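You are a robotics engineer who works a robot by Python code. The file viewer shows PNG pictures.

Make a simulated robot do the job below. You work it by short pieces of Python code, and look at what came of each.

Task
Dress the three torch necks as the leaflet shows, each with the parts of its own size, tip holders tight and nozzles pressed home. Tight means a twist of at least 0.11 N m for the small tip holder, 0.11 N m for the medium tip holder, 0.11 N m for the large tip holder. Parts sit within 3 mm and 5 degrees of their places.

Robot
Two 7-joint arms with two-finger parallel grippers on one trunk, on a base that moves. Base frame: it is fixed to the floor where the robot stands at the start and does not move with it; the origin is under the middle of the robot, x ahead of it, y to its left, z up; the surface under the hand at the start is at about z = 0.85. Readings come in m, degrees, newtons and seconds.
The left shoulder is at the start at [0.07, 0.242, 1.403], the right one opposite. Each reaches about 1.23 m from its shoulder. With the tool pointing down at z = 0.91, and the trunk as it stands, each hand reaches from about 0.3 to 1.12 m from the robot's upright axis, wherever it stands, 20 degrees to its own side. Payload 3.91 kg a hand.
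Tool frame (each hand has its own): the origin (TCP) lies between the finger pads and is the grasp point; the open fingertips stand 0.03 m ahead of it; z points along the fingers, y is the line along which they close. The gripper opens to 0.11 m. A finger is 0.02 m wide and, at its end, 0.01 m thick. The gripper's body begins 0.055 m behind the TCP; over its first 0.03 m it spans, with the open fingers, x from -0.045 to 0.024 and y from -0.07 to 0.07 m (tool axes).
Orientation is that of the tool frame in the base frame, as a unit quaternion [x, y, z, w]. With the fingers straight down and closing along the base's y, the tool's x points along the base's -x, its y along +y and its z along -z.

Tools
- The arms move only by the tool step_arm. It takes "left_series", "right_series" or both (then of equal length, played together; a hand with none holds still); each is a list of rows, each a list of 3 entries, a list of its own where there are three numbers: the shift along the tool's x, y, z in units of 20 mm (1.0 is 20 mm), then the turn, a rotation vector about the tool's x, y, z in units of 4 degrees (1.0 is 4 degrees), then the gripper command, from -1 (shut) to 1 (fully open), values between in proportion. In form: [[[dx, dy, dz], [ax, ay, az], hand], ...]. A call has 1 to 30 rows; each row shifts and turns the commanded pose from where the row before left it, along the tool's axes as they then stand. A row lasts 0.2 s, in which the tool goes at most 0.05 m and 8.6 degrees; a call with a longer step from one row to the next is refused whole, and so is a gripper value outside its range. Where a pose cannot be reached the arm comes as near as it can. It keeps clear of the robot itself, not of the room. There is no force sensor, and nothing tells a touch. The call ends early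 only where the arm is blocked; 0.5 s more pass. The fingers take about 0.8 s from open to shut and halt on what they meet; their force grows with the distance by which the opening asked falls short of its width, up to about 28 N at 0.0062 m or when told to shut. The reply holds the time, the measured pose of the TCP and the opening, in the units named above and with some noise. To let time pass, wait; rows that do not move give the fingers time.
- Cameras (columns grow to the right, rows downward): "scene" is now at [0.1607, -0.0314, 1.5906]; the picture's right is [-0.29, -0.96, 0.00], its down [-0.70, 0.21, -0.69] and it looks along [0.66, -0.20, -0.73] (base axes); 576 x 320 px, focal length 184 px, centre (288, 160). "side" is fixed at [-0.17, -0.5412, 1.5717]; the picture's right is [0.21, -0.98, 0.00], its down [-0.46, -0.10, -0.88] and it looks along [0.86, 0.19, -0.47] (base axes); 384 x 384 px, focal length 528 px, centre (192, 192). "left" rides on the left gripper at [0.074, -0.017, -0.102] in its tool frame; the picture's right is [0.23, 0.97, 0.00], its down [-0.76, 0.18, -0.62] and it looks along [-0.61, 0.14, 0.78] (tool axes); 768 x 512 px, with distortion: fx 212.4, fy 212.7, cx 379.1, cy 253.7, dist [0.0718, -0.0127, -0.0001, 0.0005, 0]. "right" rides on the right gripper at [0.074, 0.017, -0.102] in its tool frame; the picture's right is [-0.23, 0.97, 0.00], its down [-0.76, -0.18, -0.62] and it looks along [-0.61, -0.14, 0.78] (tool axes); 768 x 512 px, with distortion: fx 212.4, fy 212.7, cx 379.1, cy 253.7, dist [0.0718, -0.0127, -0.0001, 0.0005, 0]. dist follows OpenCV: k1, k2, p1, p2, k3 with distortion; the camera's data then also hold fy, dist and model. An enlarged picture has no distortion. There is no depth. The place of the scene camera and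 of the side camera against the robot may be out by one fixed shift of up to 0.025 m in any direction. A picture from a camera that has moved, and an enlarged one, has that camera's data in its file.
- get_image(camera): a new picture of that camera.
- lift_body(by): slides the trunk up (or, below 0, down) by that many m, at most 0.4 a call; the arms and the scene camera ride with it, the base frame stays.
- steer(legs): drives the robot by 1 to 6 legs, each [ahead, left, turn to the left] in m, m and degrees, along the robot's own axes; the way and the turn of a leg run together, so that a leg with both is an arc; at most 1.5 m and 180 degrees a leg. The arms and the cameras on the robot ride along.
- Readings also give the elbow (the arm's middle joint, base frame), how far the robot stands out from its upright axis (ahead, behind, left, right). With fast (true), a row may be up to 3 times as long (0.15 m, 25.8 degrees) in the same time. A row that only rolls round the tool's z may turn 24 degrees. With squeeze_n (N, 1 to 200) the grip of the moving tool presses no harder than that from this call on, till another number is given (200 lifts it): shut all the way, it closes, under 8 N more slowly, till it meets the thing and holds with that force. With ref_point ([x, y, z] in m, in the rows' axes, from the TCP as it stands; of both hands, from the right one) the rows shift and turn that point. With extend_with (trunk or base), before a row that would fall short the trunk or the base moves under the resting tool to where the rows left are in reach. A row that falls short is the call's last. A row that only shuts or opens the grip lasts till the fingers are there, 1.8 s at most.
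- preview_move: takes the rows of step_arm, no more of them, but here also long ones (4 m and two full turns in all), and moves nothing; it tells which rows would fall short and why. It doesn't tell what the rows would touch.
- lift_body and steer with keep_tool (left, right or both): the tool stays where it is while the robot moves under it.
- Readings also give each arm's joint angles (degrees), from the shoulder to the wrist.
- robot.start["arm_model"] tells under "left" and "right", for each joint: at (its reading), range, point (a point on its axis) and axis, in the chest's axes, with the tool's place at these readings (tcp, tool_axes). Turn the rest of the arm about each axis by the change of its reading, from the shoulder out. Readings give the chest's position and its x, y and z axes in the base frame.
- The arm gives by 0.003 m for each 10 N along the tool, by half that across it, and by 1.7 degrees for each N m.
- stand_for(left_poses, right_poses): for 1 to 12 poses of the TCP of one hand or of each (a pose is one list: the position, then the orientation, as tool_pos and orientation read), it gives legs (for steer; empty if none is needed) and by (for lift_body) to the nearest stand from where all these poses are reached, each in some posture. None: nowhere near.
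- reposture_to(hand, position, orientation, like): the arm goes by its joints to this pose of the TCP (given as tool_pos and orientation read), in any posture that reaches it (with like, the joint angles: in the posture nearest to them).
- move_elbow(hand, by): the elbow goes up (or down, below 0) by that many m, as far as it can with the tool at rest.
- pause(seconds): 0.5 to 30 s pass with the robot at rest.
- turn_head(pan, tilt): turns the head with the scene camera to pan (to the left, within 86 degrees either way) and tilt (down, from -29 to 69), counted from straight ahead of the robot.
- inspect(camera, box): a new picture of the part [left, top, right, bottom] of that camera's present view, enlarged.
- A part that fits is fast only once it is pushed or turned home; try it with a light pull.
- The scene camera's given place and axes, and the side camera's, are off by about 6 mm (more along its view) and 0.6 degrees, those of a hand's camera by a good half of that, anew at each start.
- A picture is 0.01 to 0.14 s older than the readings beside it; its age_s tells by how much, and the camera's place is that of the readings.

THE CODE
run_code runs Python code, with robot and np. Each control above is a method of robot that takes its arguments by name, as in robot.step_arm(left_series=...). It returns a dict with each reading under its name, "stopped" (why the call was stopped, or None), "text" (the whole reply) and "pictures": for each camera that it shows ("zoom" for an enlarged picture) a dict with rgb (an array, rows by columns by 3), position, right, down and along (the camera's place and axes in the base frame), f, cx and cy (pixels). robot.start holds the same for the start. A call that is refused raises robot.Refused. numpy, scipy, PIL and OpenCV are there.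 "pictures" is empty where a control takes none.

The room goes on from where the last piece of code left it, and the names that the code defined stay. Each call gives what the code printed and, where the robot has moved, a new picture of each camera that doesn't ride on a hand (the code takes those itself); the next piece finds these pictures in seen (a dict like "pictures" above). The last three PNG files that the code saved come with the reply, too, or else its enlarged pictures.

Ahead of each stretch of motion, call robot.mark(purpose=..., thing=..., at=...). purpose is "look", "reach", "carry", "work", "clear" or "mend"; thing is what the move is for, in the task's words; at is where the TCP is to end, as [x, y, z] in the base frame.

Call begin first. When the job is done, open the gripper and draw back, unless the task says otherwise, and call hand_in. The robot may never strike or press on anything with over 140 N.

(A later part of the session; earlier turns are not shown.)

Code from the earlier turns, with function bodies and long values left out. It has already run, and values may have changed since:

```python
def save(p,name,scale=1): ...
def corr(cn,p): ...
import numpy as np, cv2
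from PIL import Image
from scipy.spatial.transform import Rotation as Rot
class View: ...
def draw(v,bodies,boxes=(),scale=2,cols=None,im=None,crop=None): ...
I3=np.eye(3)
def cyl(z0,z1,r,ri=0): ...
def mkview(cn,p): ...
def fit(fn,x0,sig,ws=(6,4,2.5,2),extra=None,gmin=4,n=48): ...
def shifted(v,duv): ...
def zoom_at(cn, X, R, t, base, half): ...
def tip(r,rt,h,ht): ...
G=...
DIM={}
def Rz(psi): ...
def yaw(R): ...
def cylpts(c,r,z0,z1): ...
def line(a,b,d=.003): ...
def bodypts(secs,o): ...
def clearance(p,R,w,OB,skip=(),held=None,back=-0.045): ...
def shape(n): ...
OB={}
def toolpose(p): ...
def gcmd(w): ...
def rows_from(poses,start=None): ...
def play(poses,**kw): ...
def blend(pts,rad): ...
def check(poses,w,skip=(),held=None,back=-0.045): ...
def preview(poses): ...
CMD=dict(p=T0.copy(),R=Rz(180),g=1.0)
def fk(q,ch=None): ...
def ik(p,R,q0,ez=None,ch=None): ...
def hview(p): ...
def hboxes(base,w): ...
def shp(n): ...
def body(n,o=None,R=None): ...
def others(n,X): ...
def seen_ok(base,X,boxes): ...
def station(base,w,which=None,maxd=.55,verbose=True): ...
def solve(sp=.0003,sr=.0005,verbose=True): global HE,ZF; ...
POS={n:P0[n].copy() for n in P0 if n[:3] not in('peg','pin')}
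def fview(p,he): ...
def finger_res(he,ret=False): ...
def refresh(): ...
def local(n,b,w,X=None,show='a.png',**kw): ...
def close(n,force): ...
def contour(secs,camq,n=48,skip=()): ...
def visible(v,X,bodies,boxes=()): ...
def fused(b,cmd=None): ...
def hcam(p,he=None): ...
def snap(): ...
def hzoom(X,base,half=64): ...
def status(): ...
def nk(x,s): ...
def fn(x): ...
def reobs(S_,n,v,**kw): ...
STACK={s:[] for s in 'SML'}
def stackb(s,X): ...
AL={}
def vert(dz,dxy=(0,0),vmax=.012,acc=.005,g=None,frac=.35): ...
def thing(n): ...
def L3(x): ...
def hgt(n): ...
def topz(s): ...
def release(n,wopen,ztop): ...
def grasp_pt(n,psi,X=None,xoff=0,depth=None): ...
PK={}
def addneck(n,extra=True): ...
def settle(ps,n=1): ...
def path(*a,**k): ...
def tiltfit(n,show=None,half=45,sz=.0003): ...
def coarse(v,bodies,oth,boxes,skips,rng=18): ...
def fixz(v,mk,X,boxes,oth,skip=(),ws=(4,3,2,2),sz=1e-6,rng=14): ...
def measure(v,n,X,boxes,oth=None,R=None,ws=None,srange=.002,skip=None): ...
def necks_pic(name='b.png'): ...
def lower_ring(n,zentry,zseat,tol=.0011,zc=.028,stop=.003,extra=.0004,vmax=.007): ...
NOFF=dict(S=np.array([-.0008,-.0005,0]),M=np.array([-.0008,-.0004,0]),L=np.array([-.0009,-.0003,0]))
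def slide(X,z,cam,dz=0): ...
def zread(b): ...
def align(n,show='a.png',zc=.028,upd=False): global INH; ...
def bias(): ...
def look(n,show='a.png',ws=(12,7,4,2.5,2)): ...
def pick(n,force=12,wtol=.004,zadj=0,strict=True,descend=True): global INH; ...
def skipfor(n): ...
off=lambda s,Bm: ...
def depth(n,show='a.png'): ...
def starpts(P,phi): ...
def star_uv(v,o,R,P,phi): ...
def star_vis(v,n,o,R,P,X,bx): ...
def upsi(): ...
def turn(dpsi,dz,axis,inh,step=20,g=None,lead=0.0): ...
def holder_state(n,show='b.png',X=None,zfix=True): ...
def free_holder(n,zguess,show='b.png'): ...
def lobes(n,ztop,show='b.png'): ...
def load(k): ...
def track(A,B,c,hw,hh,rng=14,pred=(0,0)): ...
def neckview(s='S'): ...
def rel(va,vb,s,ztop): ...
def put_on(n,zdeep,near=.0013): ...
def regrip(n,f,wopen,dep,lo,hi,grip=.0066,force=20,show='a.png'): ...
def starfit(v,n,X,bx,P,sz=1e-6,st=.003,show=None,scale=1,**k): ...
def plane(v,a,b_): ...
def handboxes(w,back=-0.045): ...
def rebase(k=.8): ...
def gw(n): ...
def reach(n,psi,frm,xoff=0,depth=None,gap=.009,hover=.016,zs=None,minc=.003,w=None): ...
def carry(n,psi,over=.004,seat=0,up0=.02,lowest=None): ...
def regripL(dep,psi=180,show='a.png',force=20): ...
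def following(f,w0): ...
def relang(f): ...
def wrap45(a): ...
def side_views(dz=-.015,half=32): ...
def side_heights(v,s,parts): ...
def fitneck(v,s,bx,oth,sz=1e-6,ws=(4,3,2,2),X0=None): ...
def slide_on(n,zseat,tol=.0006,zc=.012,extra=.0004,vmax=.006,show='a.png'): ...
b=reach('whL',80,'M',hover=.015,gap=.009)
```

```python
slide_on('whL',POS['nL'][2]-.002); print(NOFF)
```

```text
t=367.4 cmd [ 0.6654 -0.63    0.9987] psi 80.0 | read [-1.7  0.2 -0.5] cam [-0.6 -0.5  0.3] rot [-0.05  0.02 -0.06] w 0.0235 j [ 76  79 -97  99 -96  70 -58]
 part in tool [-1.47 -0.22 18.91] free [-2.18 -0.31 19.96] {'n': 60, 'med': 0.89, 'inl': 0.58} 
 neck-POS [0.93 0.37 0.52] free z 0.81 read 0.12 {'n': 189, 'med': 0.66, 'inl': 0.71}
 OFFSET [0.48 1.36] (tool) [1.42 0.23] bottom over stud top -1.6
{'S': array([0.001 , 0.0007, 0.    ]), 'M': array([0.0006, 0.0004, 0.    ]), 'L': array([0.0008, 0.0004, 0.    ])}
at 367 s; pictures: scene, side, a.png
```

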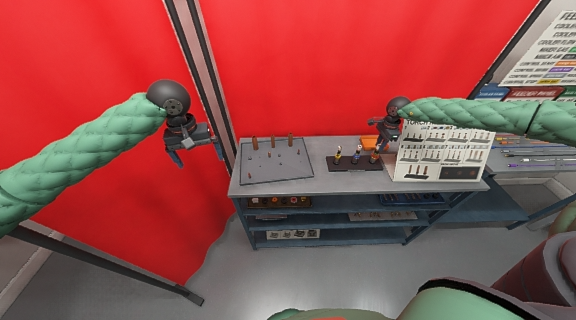

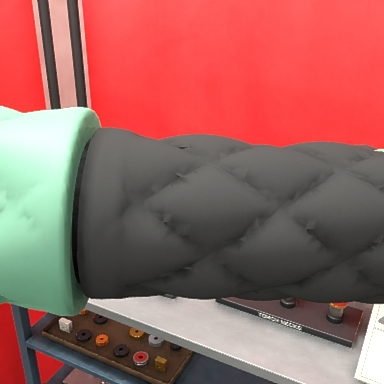

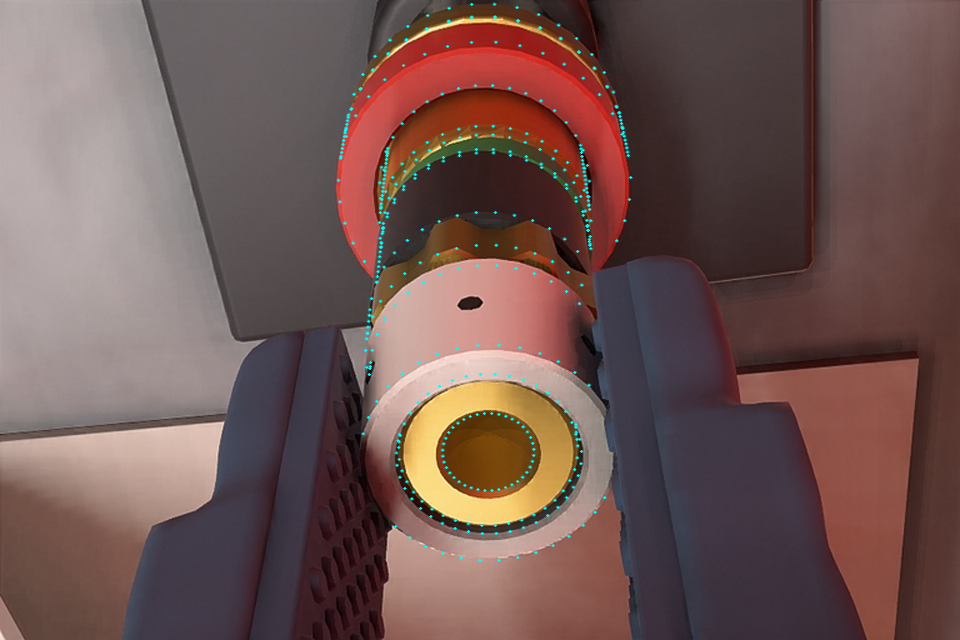

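```python
play(vert(-.002,vmax=.002,acc=.002)); status(); INH=np.array([-.0002,0,.0168]); d=align('whL',zc=.012)
```

```text
t=368.0 cmd [ 0.6654 -0.63    0.9967] psi 80.0 | read [-0.5  0.1  0.4] cam [-1.4  0.2  1.2] rot [-0.07  0.21 -0.1 ] w 0.0235 j [ 76  79 -97  99 -96  70 -58]
 part in tool [ 0.26 -0.05 16.8 ] free [ 0.26 -0.05 16.8 ] {'n': 66, 'med': 0.57, 'inl': 0.64} 
 neck-POS [ 0.76  0.46 -0.45] free z -0.36 read -0.79 {'n': 191, 'med': 0.68, 'inl': 0.72}
 OFFSET [-0.11 -0.22] (tool) [-0.24 -0.07] bottom over stud top -0.5
at 368 s; pictures: scene, side, a.png
```

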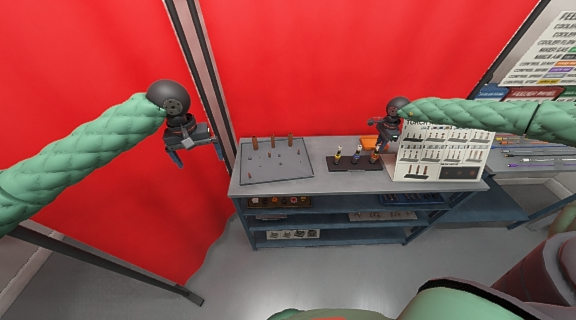

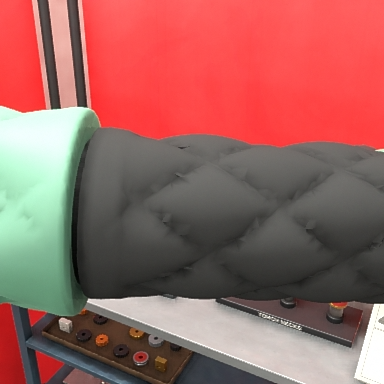

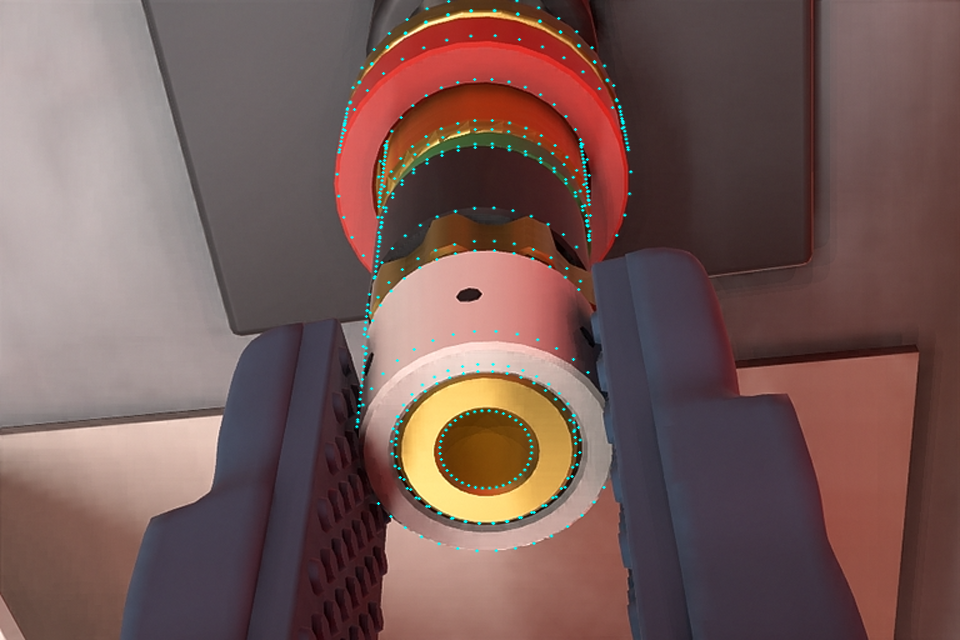

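```python
release('whL',gw('whL')+.008,POS['nL'][2]-.002+.0005+.016)
CMD['p']=CMD['p']+[-.0008,-.0004,0]
for s in 'SML': NOFF[s]=np.array([0.,0.,0])
b=reach('tiS',60,'L',hover=.014,gap=.011)
v=hzoom(POS['tiS']-[0,0,.016],b,34); save(v.p,'c.png',1.25)
SV=side_views(); ims=[]
for s in 'SML': im,x=side_heights(SV[s],s,['wh'+s]); ims.append(im[100:700])
Image.fromarray(np.hstack(ims)).save('b.png')
```

```text
reach tiS rows 16 zs 1.030 0.012 clear (np.float64(0.0147), 'hoL', 2, 0) (np.float64(0.004), 'whL', 2, 0) at grasp (np.float64(0.0252), 'noM', 4) every row is in reach
t=372.4 cmd [ 0.8466 -0.285   0.9324] psi 60.0 | read [-0.4 -0.4 -1.3] cam [-0.1 -0.2 -1.9] rot [-0.08  0.16 -0.16] w 0.0204 j [  76   43  -98   85 -100   71  -16]
  tiS seen-POS [0.79 0.07 1.19] free z 1.25 in tool [ 0.57  0.73 42.81] {'n': 79, 'med': 0.45, 'inl': 0.86}
S {'whS': np.float64(14.3)} expected {'whS': np.float64(14.5)} {'n': 230, 'med': 0.43, 'inl': 0.78}
M {'whM': np.float64(14.7)} expected {'whM': np.float64(14.5)} {'n': 233, 'med': 0.57, 'inl': 0.83}
L {'whL': np.float64(14.9)} expected {'whL': np.float64(14.5)} {'n': 229, 'med': 0.68, 'inl': 0.72}
at 372 s; pictures: scene, side, a.png, c.png, b.png
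```

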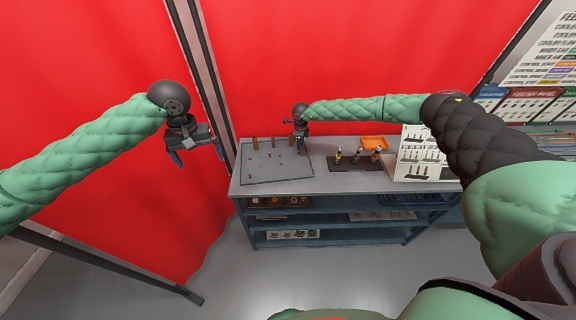

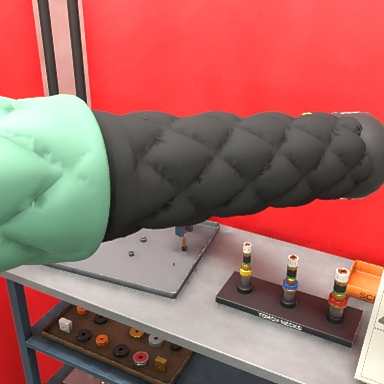

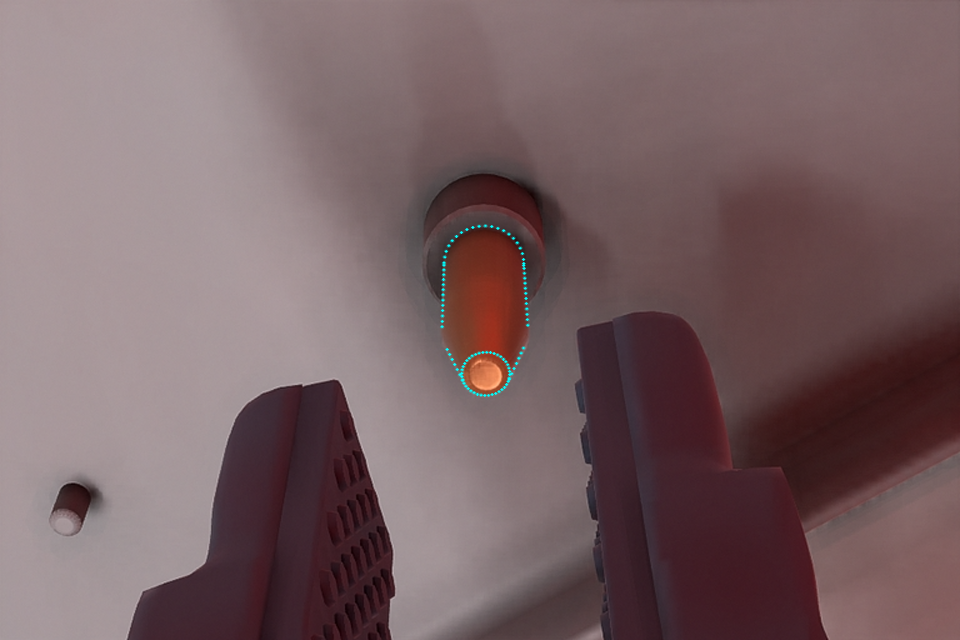

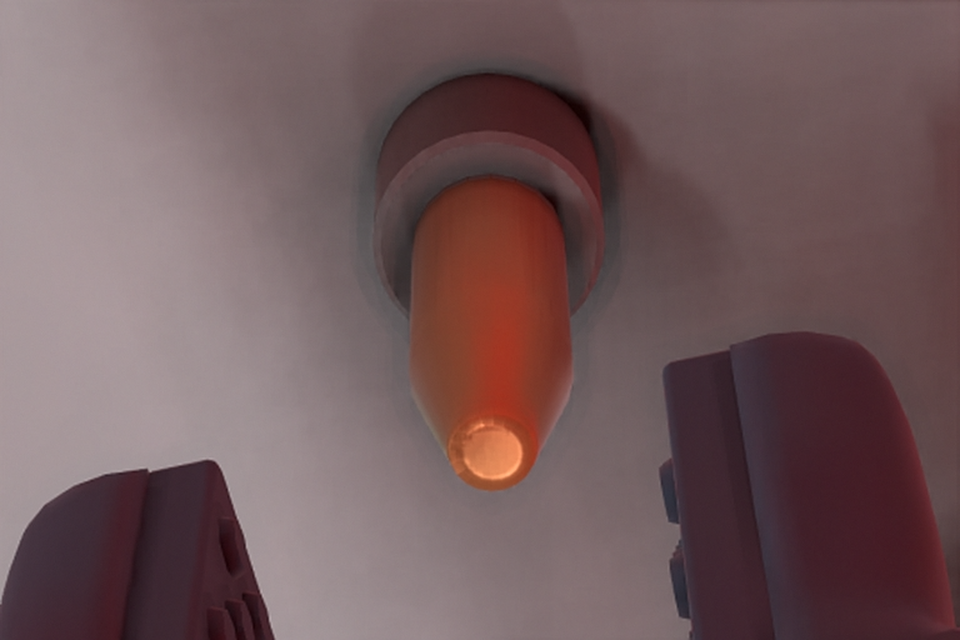

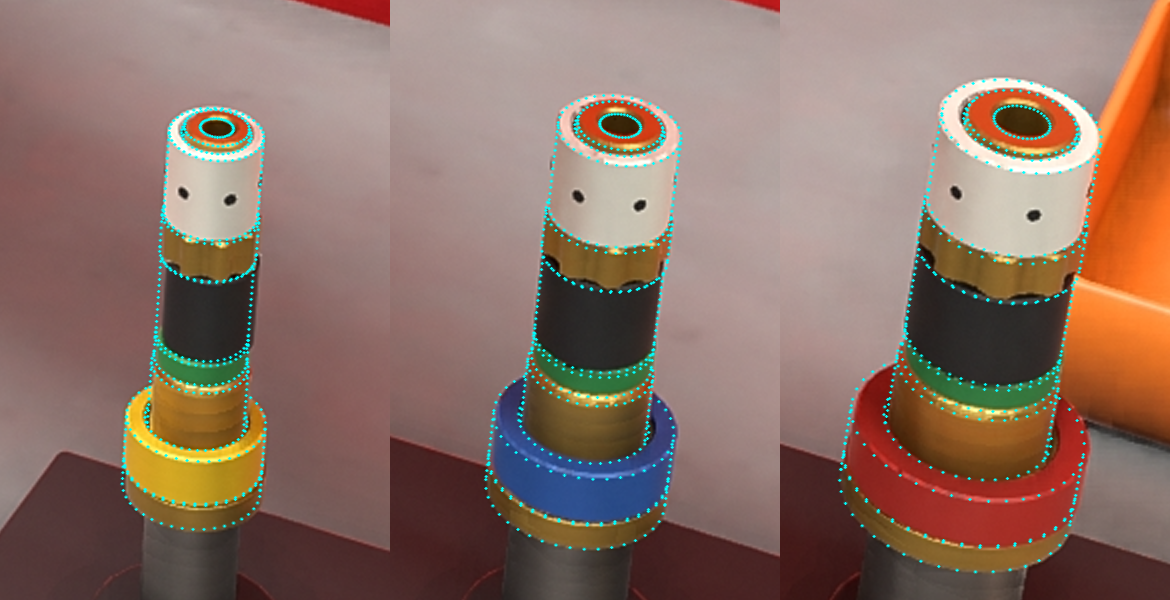

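```python
def skipfor(n): return ((0,0),(0,1),(0,4),(0,5),(1,0)) if n[:2]=='ho' else ()
def tipdims(n,v,X,bx):
    mk=lambda x:(tip(*x[3:]),X+x[:3],I3)
    x,info=fit(lambda x:[(v,mk(x),[],bx,())],np.r_[0,0,0,DIM[n]],[.001,.001,1e-6,.2,.2,1,.7],ws=(8,5,3,2)); print(n,'dims',np.round(x[3:],2),np.round(x[:3]*1e3,2),info); return x
x=tipdims('tiS',v,PK['Y'],hboxes(b,.0204)); DIM['tiS']=x[3:]; b=look('tiS',show=None)
pick('tiS',force=12)
carry('tiS',75,over=.004,seat=POS['nS'][2]+.008,up0=.025,lowest=.035)
b=snap(); T,R=toolpose(b); v=hzoom(T+R@(INH+[0,0,.022]),b,36); save(v.p,'a.png',1.5)
```

```text
tiS dims [ 4.55  2.35 25.69  9.93] [-0.08 -0.06  0.  ] {'n': 99, 'med': 0.33, 'inl': 0.84}
t=372.4 cmd [ 0.8466 -0.285   0.9324] psi 60.0 | read [-0.4 -0.4 -1.3] cam [-0.1 -0.2 -1.9] rot [-0.08  0.16 -0.16] w 0.0204 j [  76   43  -98   85 -100   71  -16]
  tiS seen-POS [ 0.6  -0.13  0.84] free z 0.47 in tool [ 0.3   0.66 43.16] {'n': 110, 'med': 0.3, 'inl': 0.9}
t=373.8 cmd [ 0.8471 -0.2851  0.898 ] psi 60.0 | read [-1.3  1.  -0.8] cam [-0.8  0.2 -0.7] rot [-0.06  0.19 -0.04] w 0.0204 j [  74   42  -99   83 -101   69  -16]
  tiS seen-POS [ 0.61 -0.52  0.77] free z 1.07 in tool [-0.13  0.81  8.85] {'n': 110, 'med': 0.44, 'inl': 0.7}
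closed: w 0.0081 expected 0.0091 t 375.0
 in hand [-0.13  0.    8.85]
carry tiS rows 12 zs 1.042 (np.float64(0.0299), 'sockS', 8, 0) (np.float64(0.004), 'hoS', 8, 8) every row is in reach
t=377.6 cmd [ 0.7137 -0.4466  1.0284] psi 75.0 | read [ 0.7 -1.6  0.5] cam [ 0.4 -1.4  0.4] rot [ 0.23  0.35 -0.07] w 0.0081 j [ 81  67 -98 106 -98  75 -35]
at 378 s; pictures: scene, side, a.png
```

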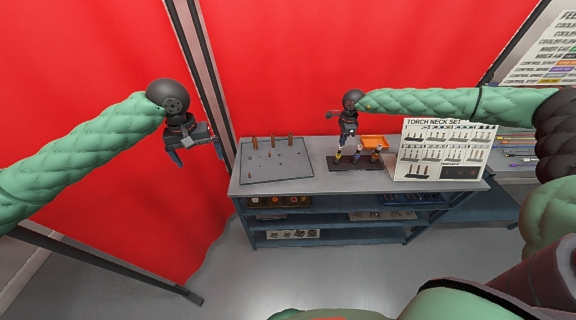

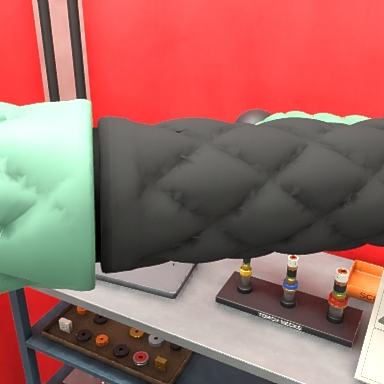

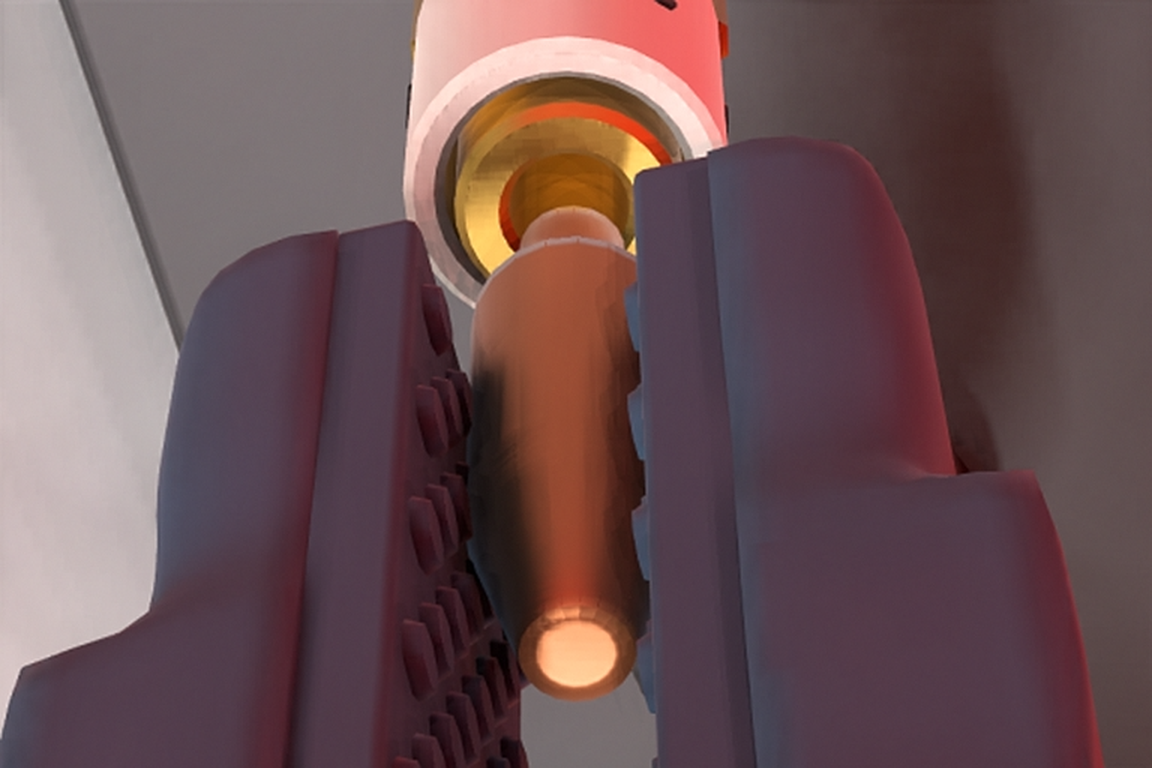

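```python
def tip2(r,rt,h,ht,rs,ls): return [cyl(-h-ls,-h,rs),cyl(-h,-ht,r),(-ht,0,r,rt,0)]
G['ti']=(tip2,None)
for s,rs in zip('SML',(2.5,3.0,3.95)): DIM['ti'+s]=np.r_[DIM['ti'+s][:2],25.7,9.9,rs,7.6]
def tipfit(n,v,X,bx,free=True):
    R=toolpose(snap())[1]; s=n[-1]; nb=[body('n'+s)]+stackb(s,POS['n'+s])
    mk=lambda x:(tip2(*DIM[n][:4],x[5],x[6]),X+x[:3],Rot.from_rotvec(R[:,0]*x[3]+R[:,1]*x[4]).as_matrix())
    X=X+coarse(v,[mk(np.r_[np.zeros(5),DIM[n][4:]])],nb,bx,[()],20)
    x,info=fit(lambda x:[(v,mk(x),nb,bx,())],np.r_[np.zeros(5),DIM[n][4:]],[.001,.001,1e-6,.005,.03,.1 if free else 1e-6,1 if free else 1e-6],ws=(8,5,3,2,2))
    B_=mk(x); bot=B_[1]+B_[2]@[0,0,B_[0][0][0]*1e-3]; T=CMD['p']
    print(n,'tilt',np.round(np.degrees(x[3:5]),2),'stem',np.round(x[5:],2),'top in tool',np.round((B_[1]-T)@R*1e3,2),'stem end',np.round((bot-T)@R*1e3,2),info)
    return B_,bot,x
bx=hboxes(b,.0081); Bt,bot,x=tipfit('tiS',v,T+R@INH,bx); DIM['tiS'][4:]=x[5:]
INH=(Bt[1]-T)@R; d=align('tiS',zc=0.0,show=None)
Image.fromarray(draw(v,[Bt,body('nS',AL['N'])]+stackb('S',AL['N']),bx,scale=1.5)).save('a.png')
print('stem end to bore',np.round((AL['N']-bot)[:2]*1e3,2),'gap',round((bot[2]-AL['N'][2]-.016)*1e3,1))
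def scene_check(n,Bt,N,show='b.png'):
    s=n[-1]; bs=robot.get_image(camera='scene')['pictures']['scene']; R_,t_=corr('scene',bs); vs=mkview('scene',zoom_at('scene',N+[0,0,.005],R_,t_,bs,24))
    bx=hboxes(snap(),CMD['r']['right_gripper_width']); K=dict(zip(STACK[s],stackb(s,N))); nb=body('n'+s,N); allb=[nb]+list(K.values())
    use=[nb,K['ho'+s]]+([K['wh'+s]] if 'wh'+s in K else []); sk=[(),skipfor('ho'+s),()]
    dX=coarse(vs,use,allb+[Bt],bx,sk[:len(use)],25); sh=vs.proj(N+dX)[0]-vs.proj(N)[0]
    x,i1=fit(lambda x:[(shifted(vs,x),u,[o for o in allb+[Bt] if o is not u],bx,k) for u,k in zip(use,sk)],sh,[4,4],ws=(5,4,3,3)); v2=shifted(vs,x)
    h=(vs.t-N)[:2]; h/=np.linalg.norm(h); e=np.array([-h[1],h[0],0])
    y,i2=fit(lambda y:[(v2,(Bt[0],Bt[1]+e*y[0]+[0,0,y[1]],Bt[2]),allb,bx,())],[0,0],[.001,.0004],ws=(5,4,3,3))
    print(' scene: part is %.2f mm along'%(y[0]*1e3),np.round(e[:2],2),'from the hand-camera estimate; dz %.2f'%(y[1]*1e3),i1,i2)
    if show: Image.fromarray(draw(v2,allb+[(Bt[0],Bt[1]+e*y[0]+[0,0,y[1]],Bt[2])],bx,scale=2.5)[:,420:1020]).save(show)
    return e[:2]*y[0]
sc=scene_check('tiS',Bt,AL['N'])
```

```text
tiS tilt [ 0.59 -0.44] stem [2.54 7.63] top in tool [0.48 0.08 8.85] stem end [ 0.15 -0.03 42.18] {'n': 67, 'med': 0.29, 'inl': 0.81}
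 part in tool [0.47 0.06 8.85] free [-0.42 -0.22 10.24] {'n': 71, 'med': 0.65, 'inl': 0.73} 
 neck-POS [-0.62  0.21  0.01] free z 0.25 read -0.46 {'n': 162, 'med': 0.42, 'inl': 0.77}
 OFFSET [-0.78 -0.38] (tool) [-0.57 -0.65] bottom over stud top 21.3
stem end to bore [-0.4  -0.23] gap 5.3
 scene: part is 0.00 mm along [-0.61 -0.79] from the hand-camera estimate; dz 0.00 {'n': 311, 'med': 0.72, 'inl': 0.64} {'n': 1, 'med': 0.0, 'inl': 1.0}
at 378 s; pictures: a.png, b.png
```

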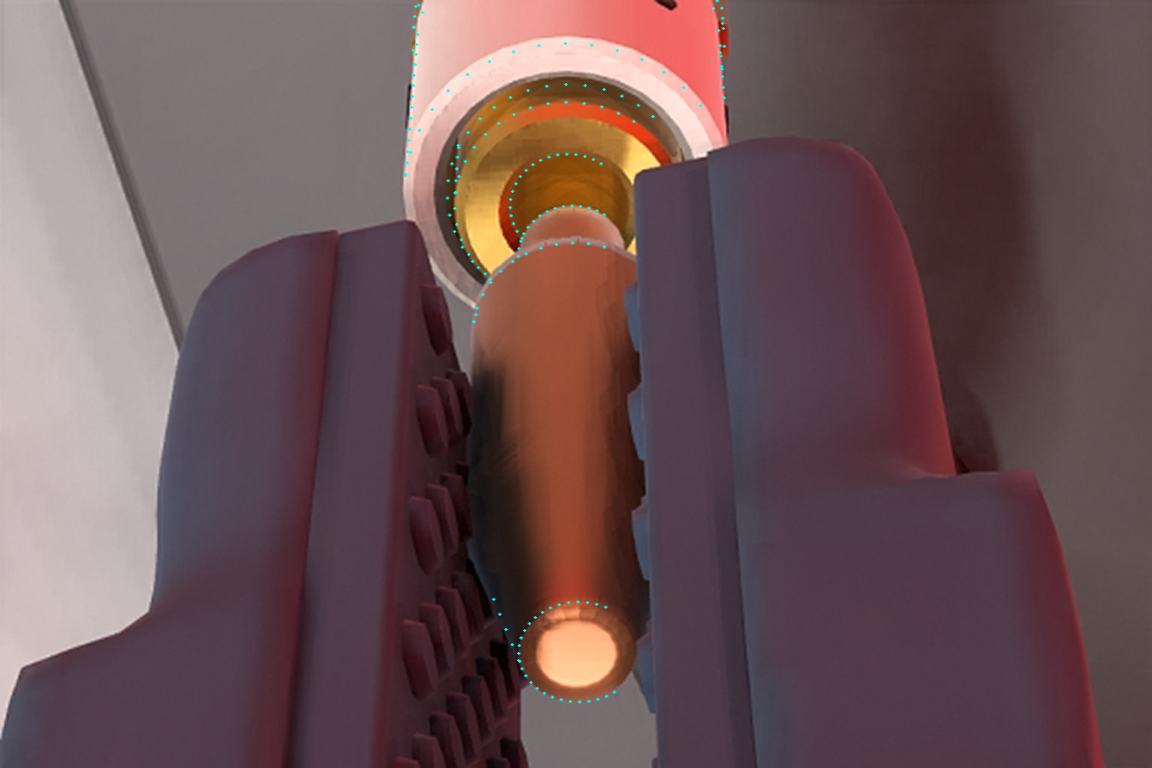

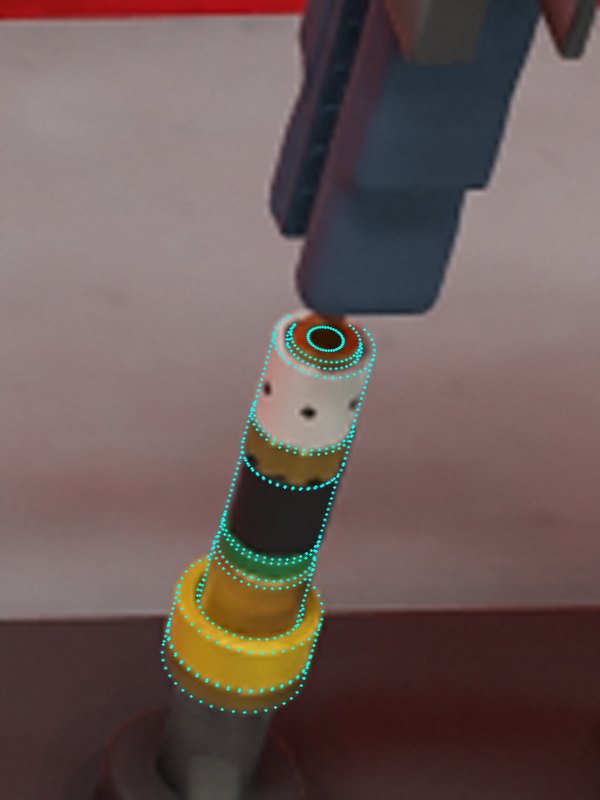

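```python
def tipmeas(n,show='a.png',free=False):
    s=n[-1]; d=align(n,show=None,zc=.0); b=AL['b']; T,R=AL['T'],AL['R']; bx=hboxes(b,CMD['r']['right_gripper_width'])
    v=hzoom(T+R@(INH+[0,0,.022]),b,36); B_,bot,x=tipfit(n,v,AL['Y'],bx,free=free)
    N=AL['N']; 
    if show: Image.fromarray(draw(v,[B_,body('n'+s,N)]+stackb(s,N),bx,scale=1.25)).save(show)
    print(' stem->bore',np.round((N-bot)[:2]*1e3,2),'gap %.1f'%((bot[2]-N[2]-.016)*1e3),'bias',np.round(bias()*1e3,2))
    AL.update(bot=bot,Bt=B_,vt=v); return (N-bot)[:2],bot[2]-N[2]-.016
play(vert(-.0035,(-.0005,-.00025),frac=.8)); status()
tipmeas('tiS')
```

```text
t=378.3 cmd [ 0.7132 -0.4469  1.0249] psi 75.0 | read [-0.1 -0.5 -0.2] cam [ 0.3 -0.4  0.7] rot [ 0.25  0.24 -0.09] w 0.0082 j [ 81  67 -98 106 -98  75 -35]
 part in tool [ 0.51 -0.02  8.85] free [1.39 0.2  7.19] {'n': 59, 'med': 0.82, 'inl': 0.58} 
 neck-POS [-0.33  0.68  0.12] free z 0.34 read -0.27 {'n': 160, 'med': 0.48, 'inl': 0.76}
 OFFSET [0.06 0.27] (tool) [ 0.28 -0.01] bottom over stud top 17.6
tiS tilt [-0.06  0.96] stem [2.54 7.63] top in tool [ 0.15 -0.06  8.85] stem end [ 0.6   0.15 42.18] {'n': 68, 'med': 0.31, 'inl': 0.85}
 stem->bore [0.01 0.08] gap 1.7 bias [-0.33  0.68  0.12]
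at 378 s; pictures: scene, side, a.png
```

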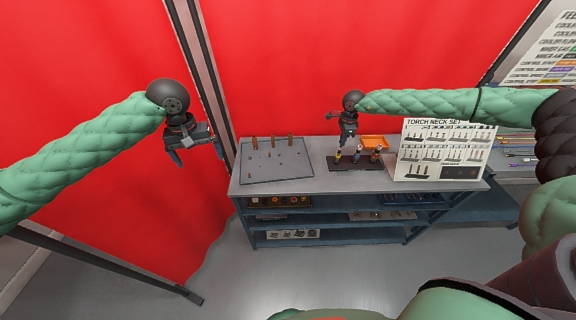

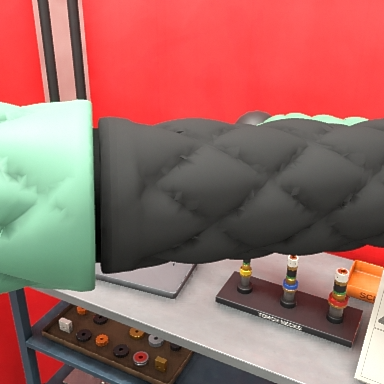

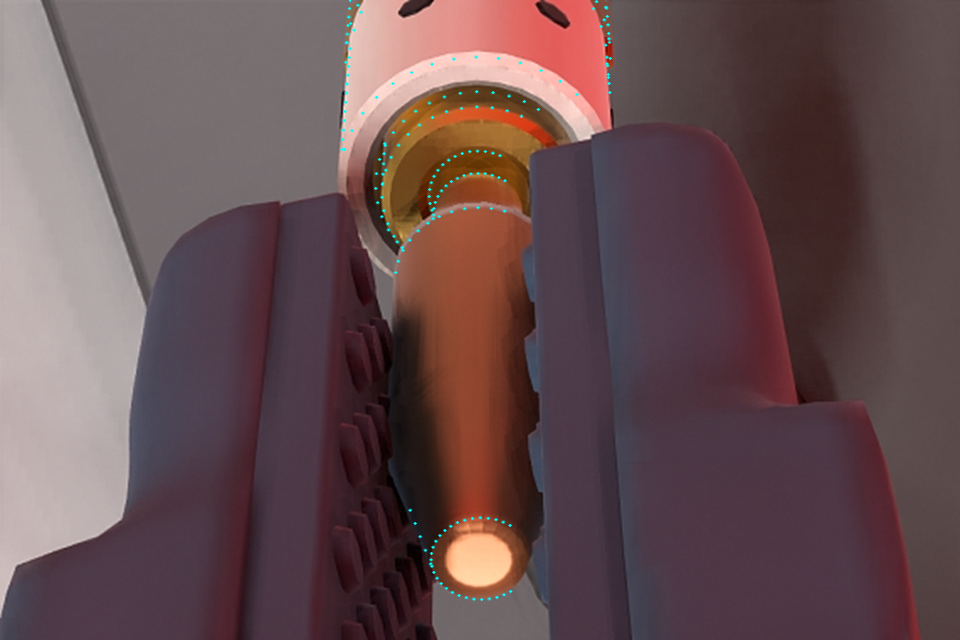

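```python
play(vert(-.0095,(0,.0001),vmax=.002,acc=.002,frac=.12)); status()
tipmeas('tiS')
```

```text
t=379.8 cmd [ 0.7132 -0.4468  1.0154] psi 75.0 | read [0.4 0.6 1.2] cam [ 1.5 -0.5  1.8] rot [ 0.03 -0.06 -0.12] w 0.0082 j [ 80  67 -98 105 -99  74 -35]
 part in tool [ 0.25 -0.03  8.85] free [0.75 0.11 8.08] {'n': 48, 'med': 0.52, 'inl': 0.69} 
 neck-POS [-0.23  0.47 -1.39] free z -1.56 read -1.5 {'n': 115, 'med': 0.32, 'inl': 0.81}
 OFFSET [0.19 0.25] (tool) [0.29 0.12] bottom over stud top 9.7
tiS tilt [-0.14  1.43] stem [2.54 7.63] top in tool [0.13 0.01 8.85] stem end [ 0.94  0.06 42.18] {'n': 51, 'med': 0.36, 'inl': 0.86}
 stem->bore [-0.11 -0.41] gap -6.3 bias [-0.23  0.47 -1.39]
at 380 s; pictures: scene, side, a.png
```

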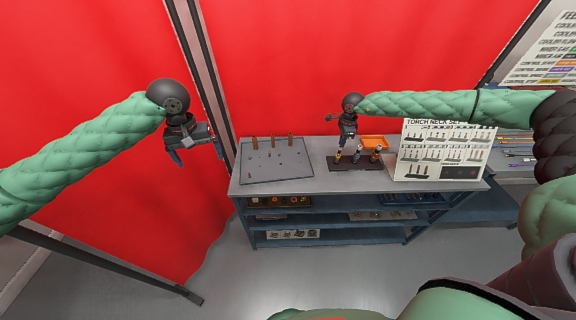

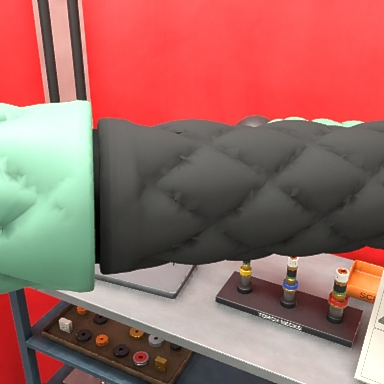

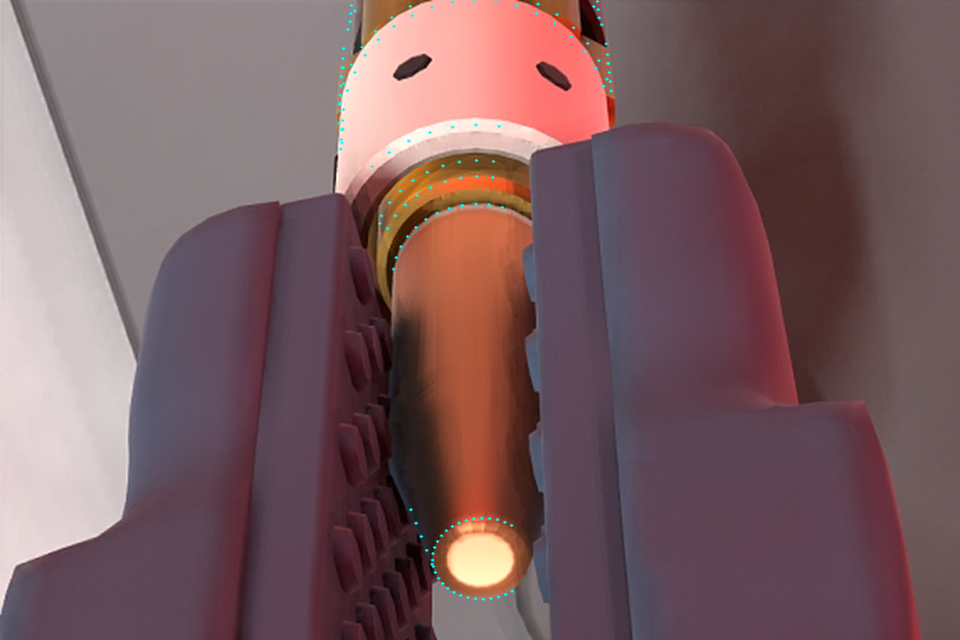

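```python
p=robot.inspect(camera='scene',box=[392,114,500,186])['pictures']['zoom']; Image.fromarray(p['rgb']).resize((1296,864),Image.LANCZOS).save('a.png')
p=robot.inspect(camera='scene',box=[440,140,496,172])['pictures']['zoom']; Image.fromarray(p['rgb']).resize((1152,658),Image.LANCZOS).save('b.png')
b=snap(); T,R=toolpose(b); v=hzoom(T+R@(INH+[0,0,.026]),b,20); Image.fromarray(draw(v,[],[],scale=1.25)).save('c.png'); status()
```

```text
t=379.8 cmd [ 0.7132 -0.4468  1.0154] psi 75.0 | read [0.4 0.6 1.2] cam [ 1.5 -0.5  1.8] rot [ 0.03 -0.06 -0.12] w 0.0082 j [ 80  67 -98 105 -99  74 -35]
at 380 s; pictures: a.png, b.png, c.png
```

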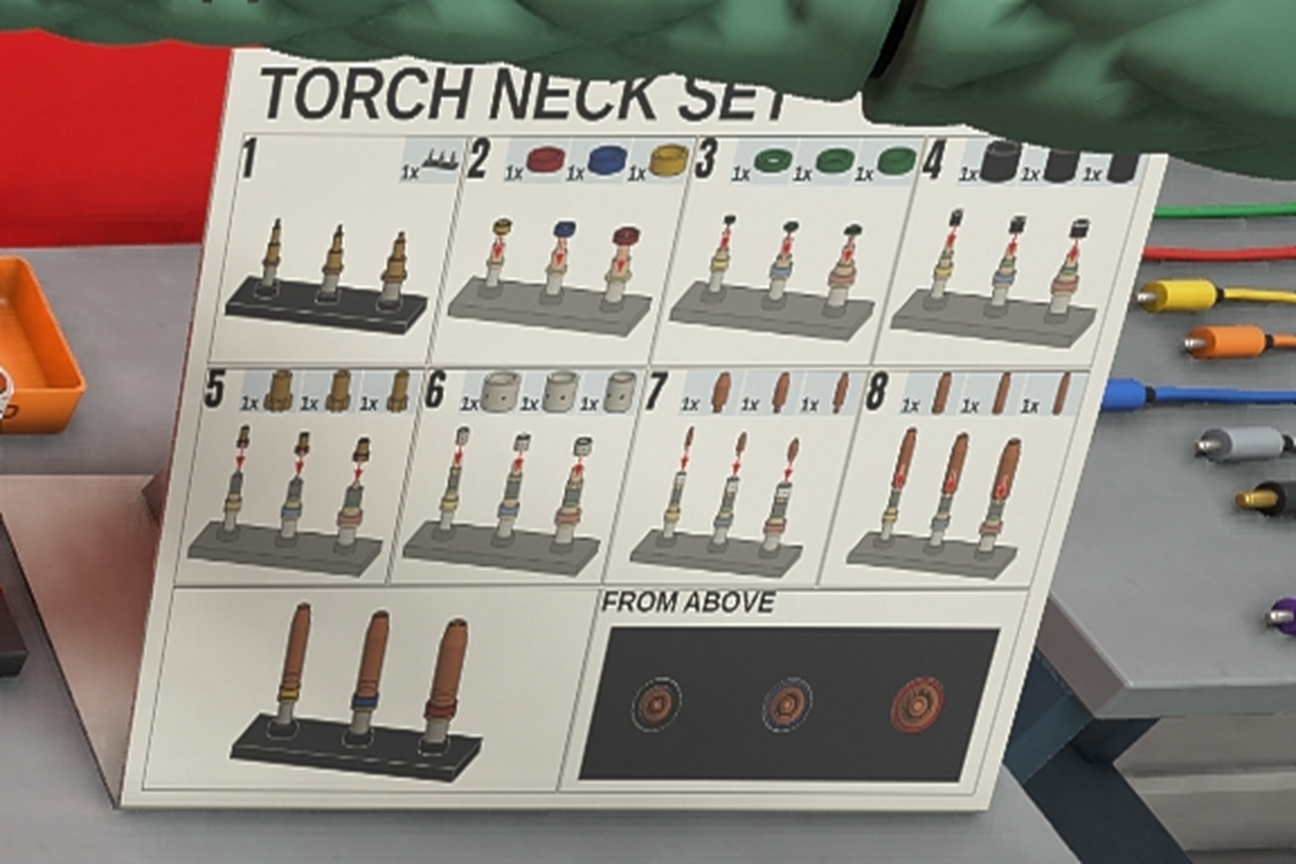

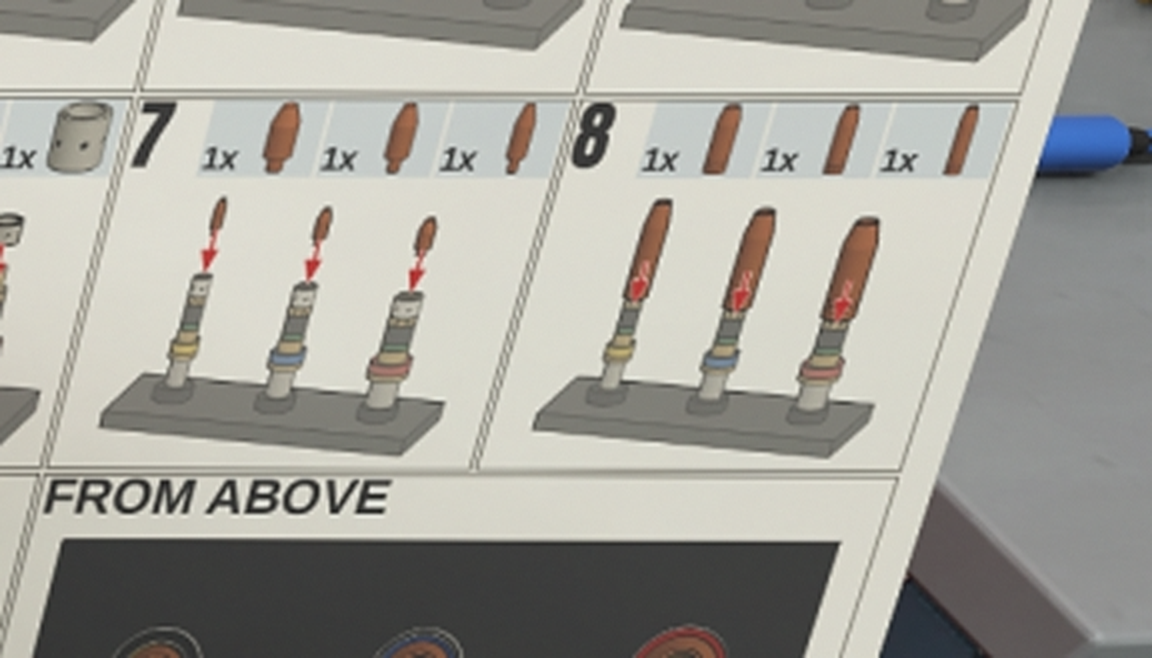

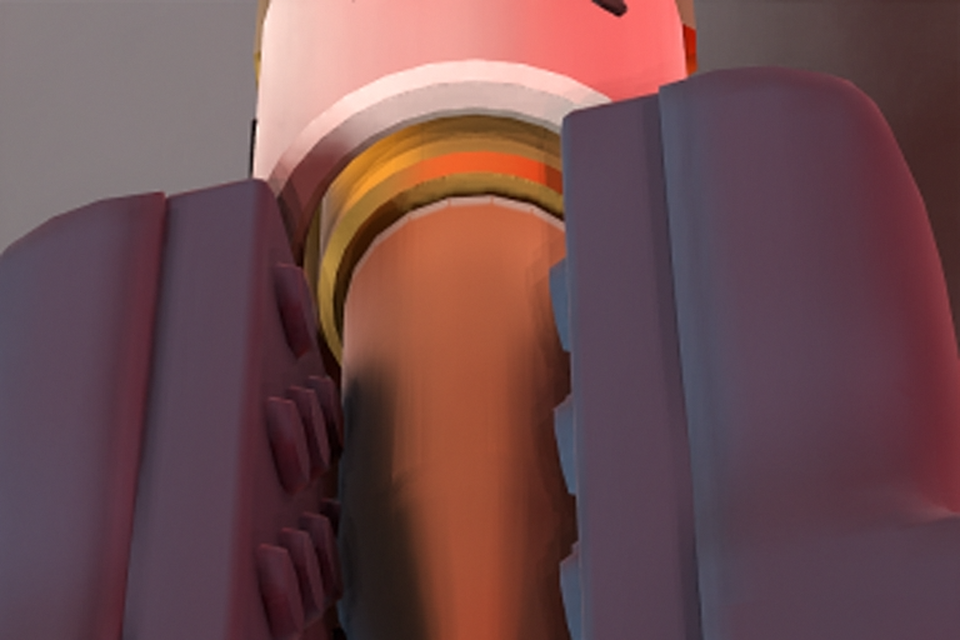

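```python
for psi in (60,75,90,105): print(psi,clearance(grasp_pt('tiM',psi),Rz(psi),gw('tiM')+.009,OB,skip=('tiM','sockM')))
release('tiS',gw('tiS')+.009,POS['nS'][2]+.016+.0257)
reach('tiM',75,'S'); necks_pic('b.png')
```

```text
60 (np.float64(0.0177), 'wall', 2)
75 (np.float64(0.0191), 'wall', 2)
90 (np.float64(0.0188), 'wall', 2)
105 (np.float64(0.0177), 'wall', 2)
reach tiM rows 17 zs 1.056 0.012 clear (np.float64(0.0135), 'tiS', 0, 0) (np.float64(0.004), 'tiS', 0, 1) at grasp (np.float64(0.0191), 'wall', 2) every row is in reach
t=384.9 cmd [0.7586 0.0014 0.9346] psi 75.0 | read [-2.4 -0.6 -0.6] cam [-3.4 -1.8 -0.4] rot [-0.32  0.23 -0.24] w 0.0203 j [  75   26  -99   93 -105   75   -4]
  tiM seen-POS [1.49 1.55 0.51] free z 0.69 in tool [ 2.18  1.14 45.47] {'n': 112, 'med': 0.36, 'inl': 0.79}
at 385 s; pictures: scene, side, a.png, b.png
```

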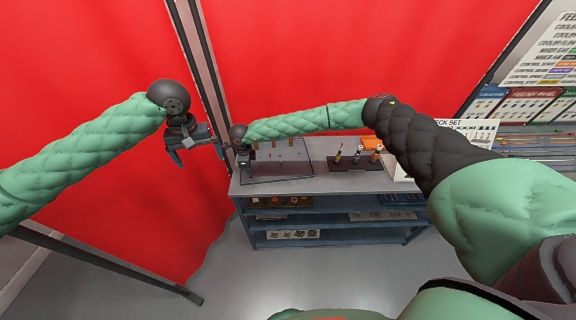

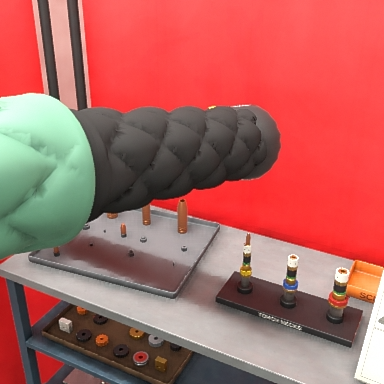

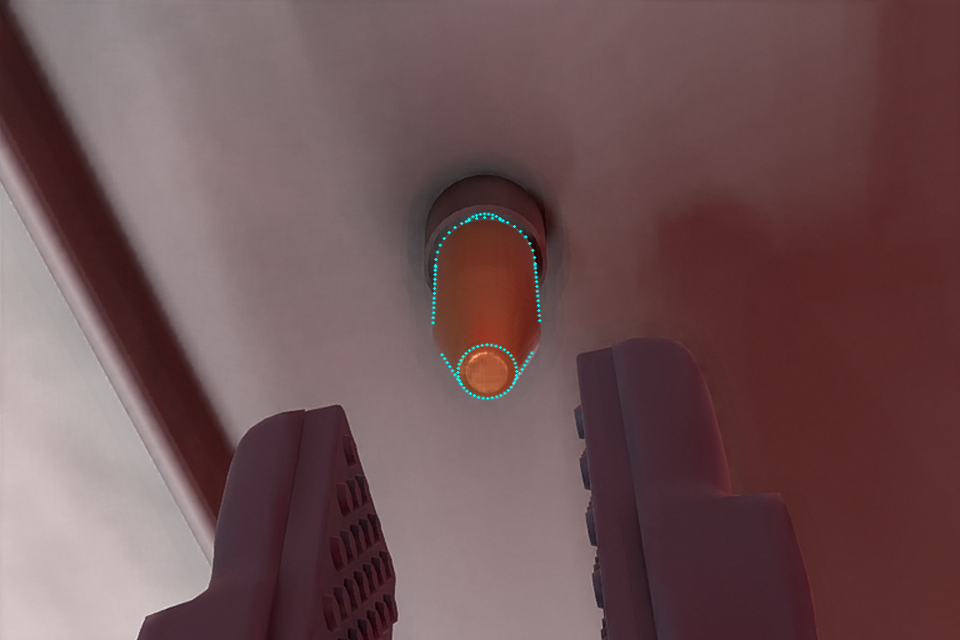

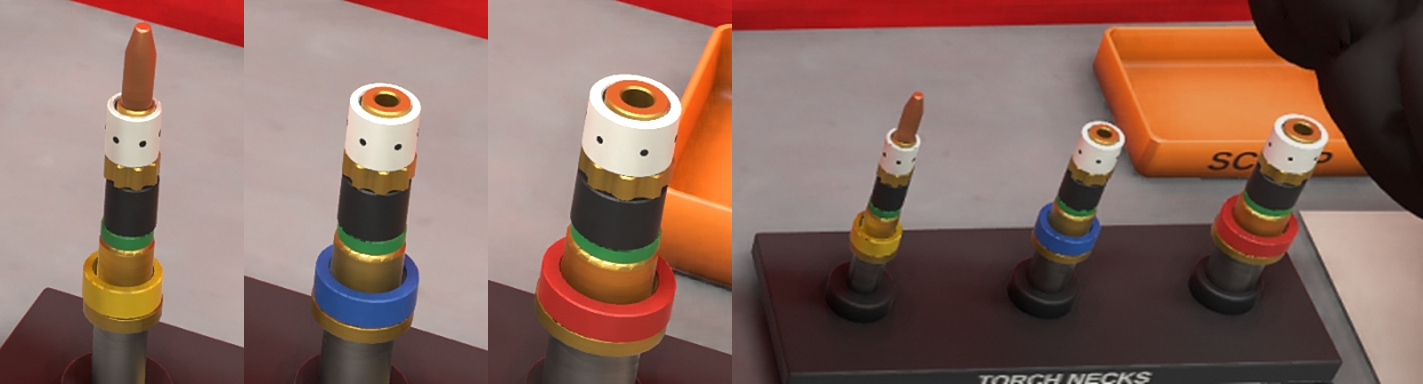

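```python
def descend(n,k=.25,zadj=0):
    assert PK['ok'] and PK['n']==n
    Y=PK['Y']-k*(PK['Y']-POS[n]); gp=grasp_pt(n,PK['psi'],Y,PK['xoff'],PK['depth'])+[0,0,zadj]
    play(vert(gp[2]-CMD['p'][2],(gp-CMD['p'])[:2],vmax=.014,acc=.007,frac=.5)); POS[n]=np.r_[Y[:2],POS[n][2]]
    look(n,ws=(9,6,3,2,2)); return (PK['Y']-PK['T'])@PK['R']
e=descend('tiM',k=.35)
if abs(e[1])<.0013 and abs(e[0])<.0025 and PK['ok']: pick('tiM',descend=False)
```

```text
t=386.2 cmd [0.7596 0.0024 0.8979] psi 75.0 | read [-2.4 -1.4 -0.5] cam [-1.6 -0.4 -1.5] rot [-0.27  0.19 -0.16] w 0.0203 j [  73   24 -101   91 -106   73   -5]
  tiM seen-POS [0.88 0.06 0.92] free z 1.18 in tool [0.34 0.85 8.41] {'n': 111, 'med': 0.4, 'inl': 0.81}
t=386.2 cmd [0.7596 0.0024 0.8979] psi 75.0 | read [-2.4 -1.4 -0.5] cam [-1.6 -0.4 -1.5] rot [-0.27  0.19 -0.16] w 0.0203 j [  73   24 -101   91 -106   73   -5]
  tiM seen-POS [0.88 0.06 0.92] free z 1.17 in tool [0.33 0.85 8.41] {'n': 110, 'med': 0.4, 'inl': 0.85}
closed: w 0.0104 expected 0.0112 t 387.4
 in hand [0.33 0.   8.41]
at 387 s; pictures: scene, side, a.png
```

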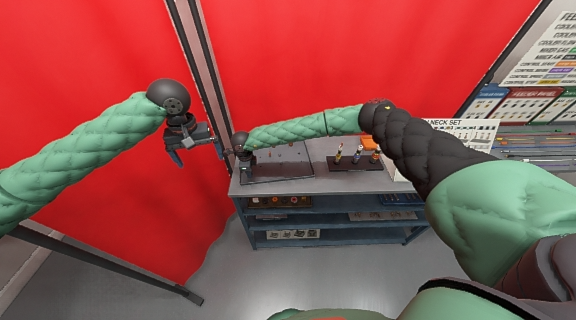

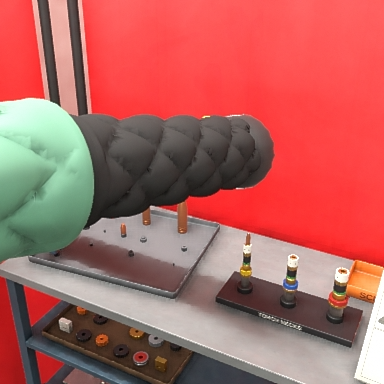

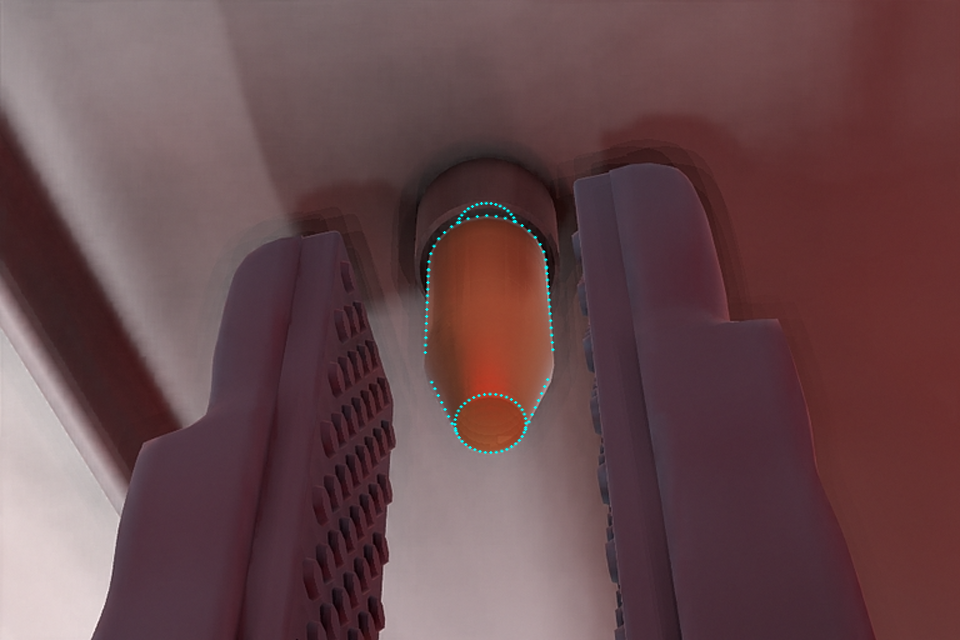

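```python
carry('tiM',75,over=.0045,seat=POS['nM'][2]+.0084,up0=.025); tipmeas('tiM',free=True)
```

```text
carry tiM rows 20 zs 1.065 (np.float64(0.0165), 'tiS', 8, 12) (np.float64(0.0045), 'hoM', 8, 16) every row is in reach
t=392.2 cmd [ 0.689  -0.5389  1.0267] psi 75.0 | read [-1.3 -0.2 -0.8] cam [-0.7 -0.3 -1.1] rot [-0.09  0.18 -0.23] w 0.0104 j [ 81  74 -98 104 -97  73 -44]
 part in tool [ 0.46 -0.04  8.41] free [-0.42 -0.29 10.17] {'n': 71, 'med': 0.36, 'inl': 0.79} 
 neck-POS [ 1.08 -0.61  0.  ] free z -0.45 read 0.91 {'n': 149, 'med': 0.46, 'inl': 0.83}
 OFFSET [ 1.11 -0.72] (tool) [-0.41  1.26] bottom over stud top 20.1
tiM tilt [-0.2   0.03] stem [2.99 6.84] top in tool [ 0.81 -0.1   8.41] stem end [ 0.9   0.1  40.95] {'n': 80, 'med': 0.33, 'inl': 0.75}
 stem->bore [ 0.96 -1.07] gap 4.9 bias [ 1.08 -0.61  0.  ]
at 392 s; pictures: scene, side, a.png
```

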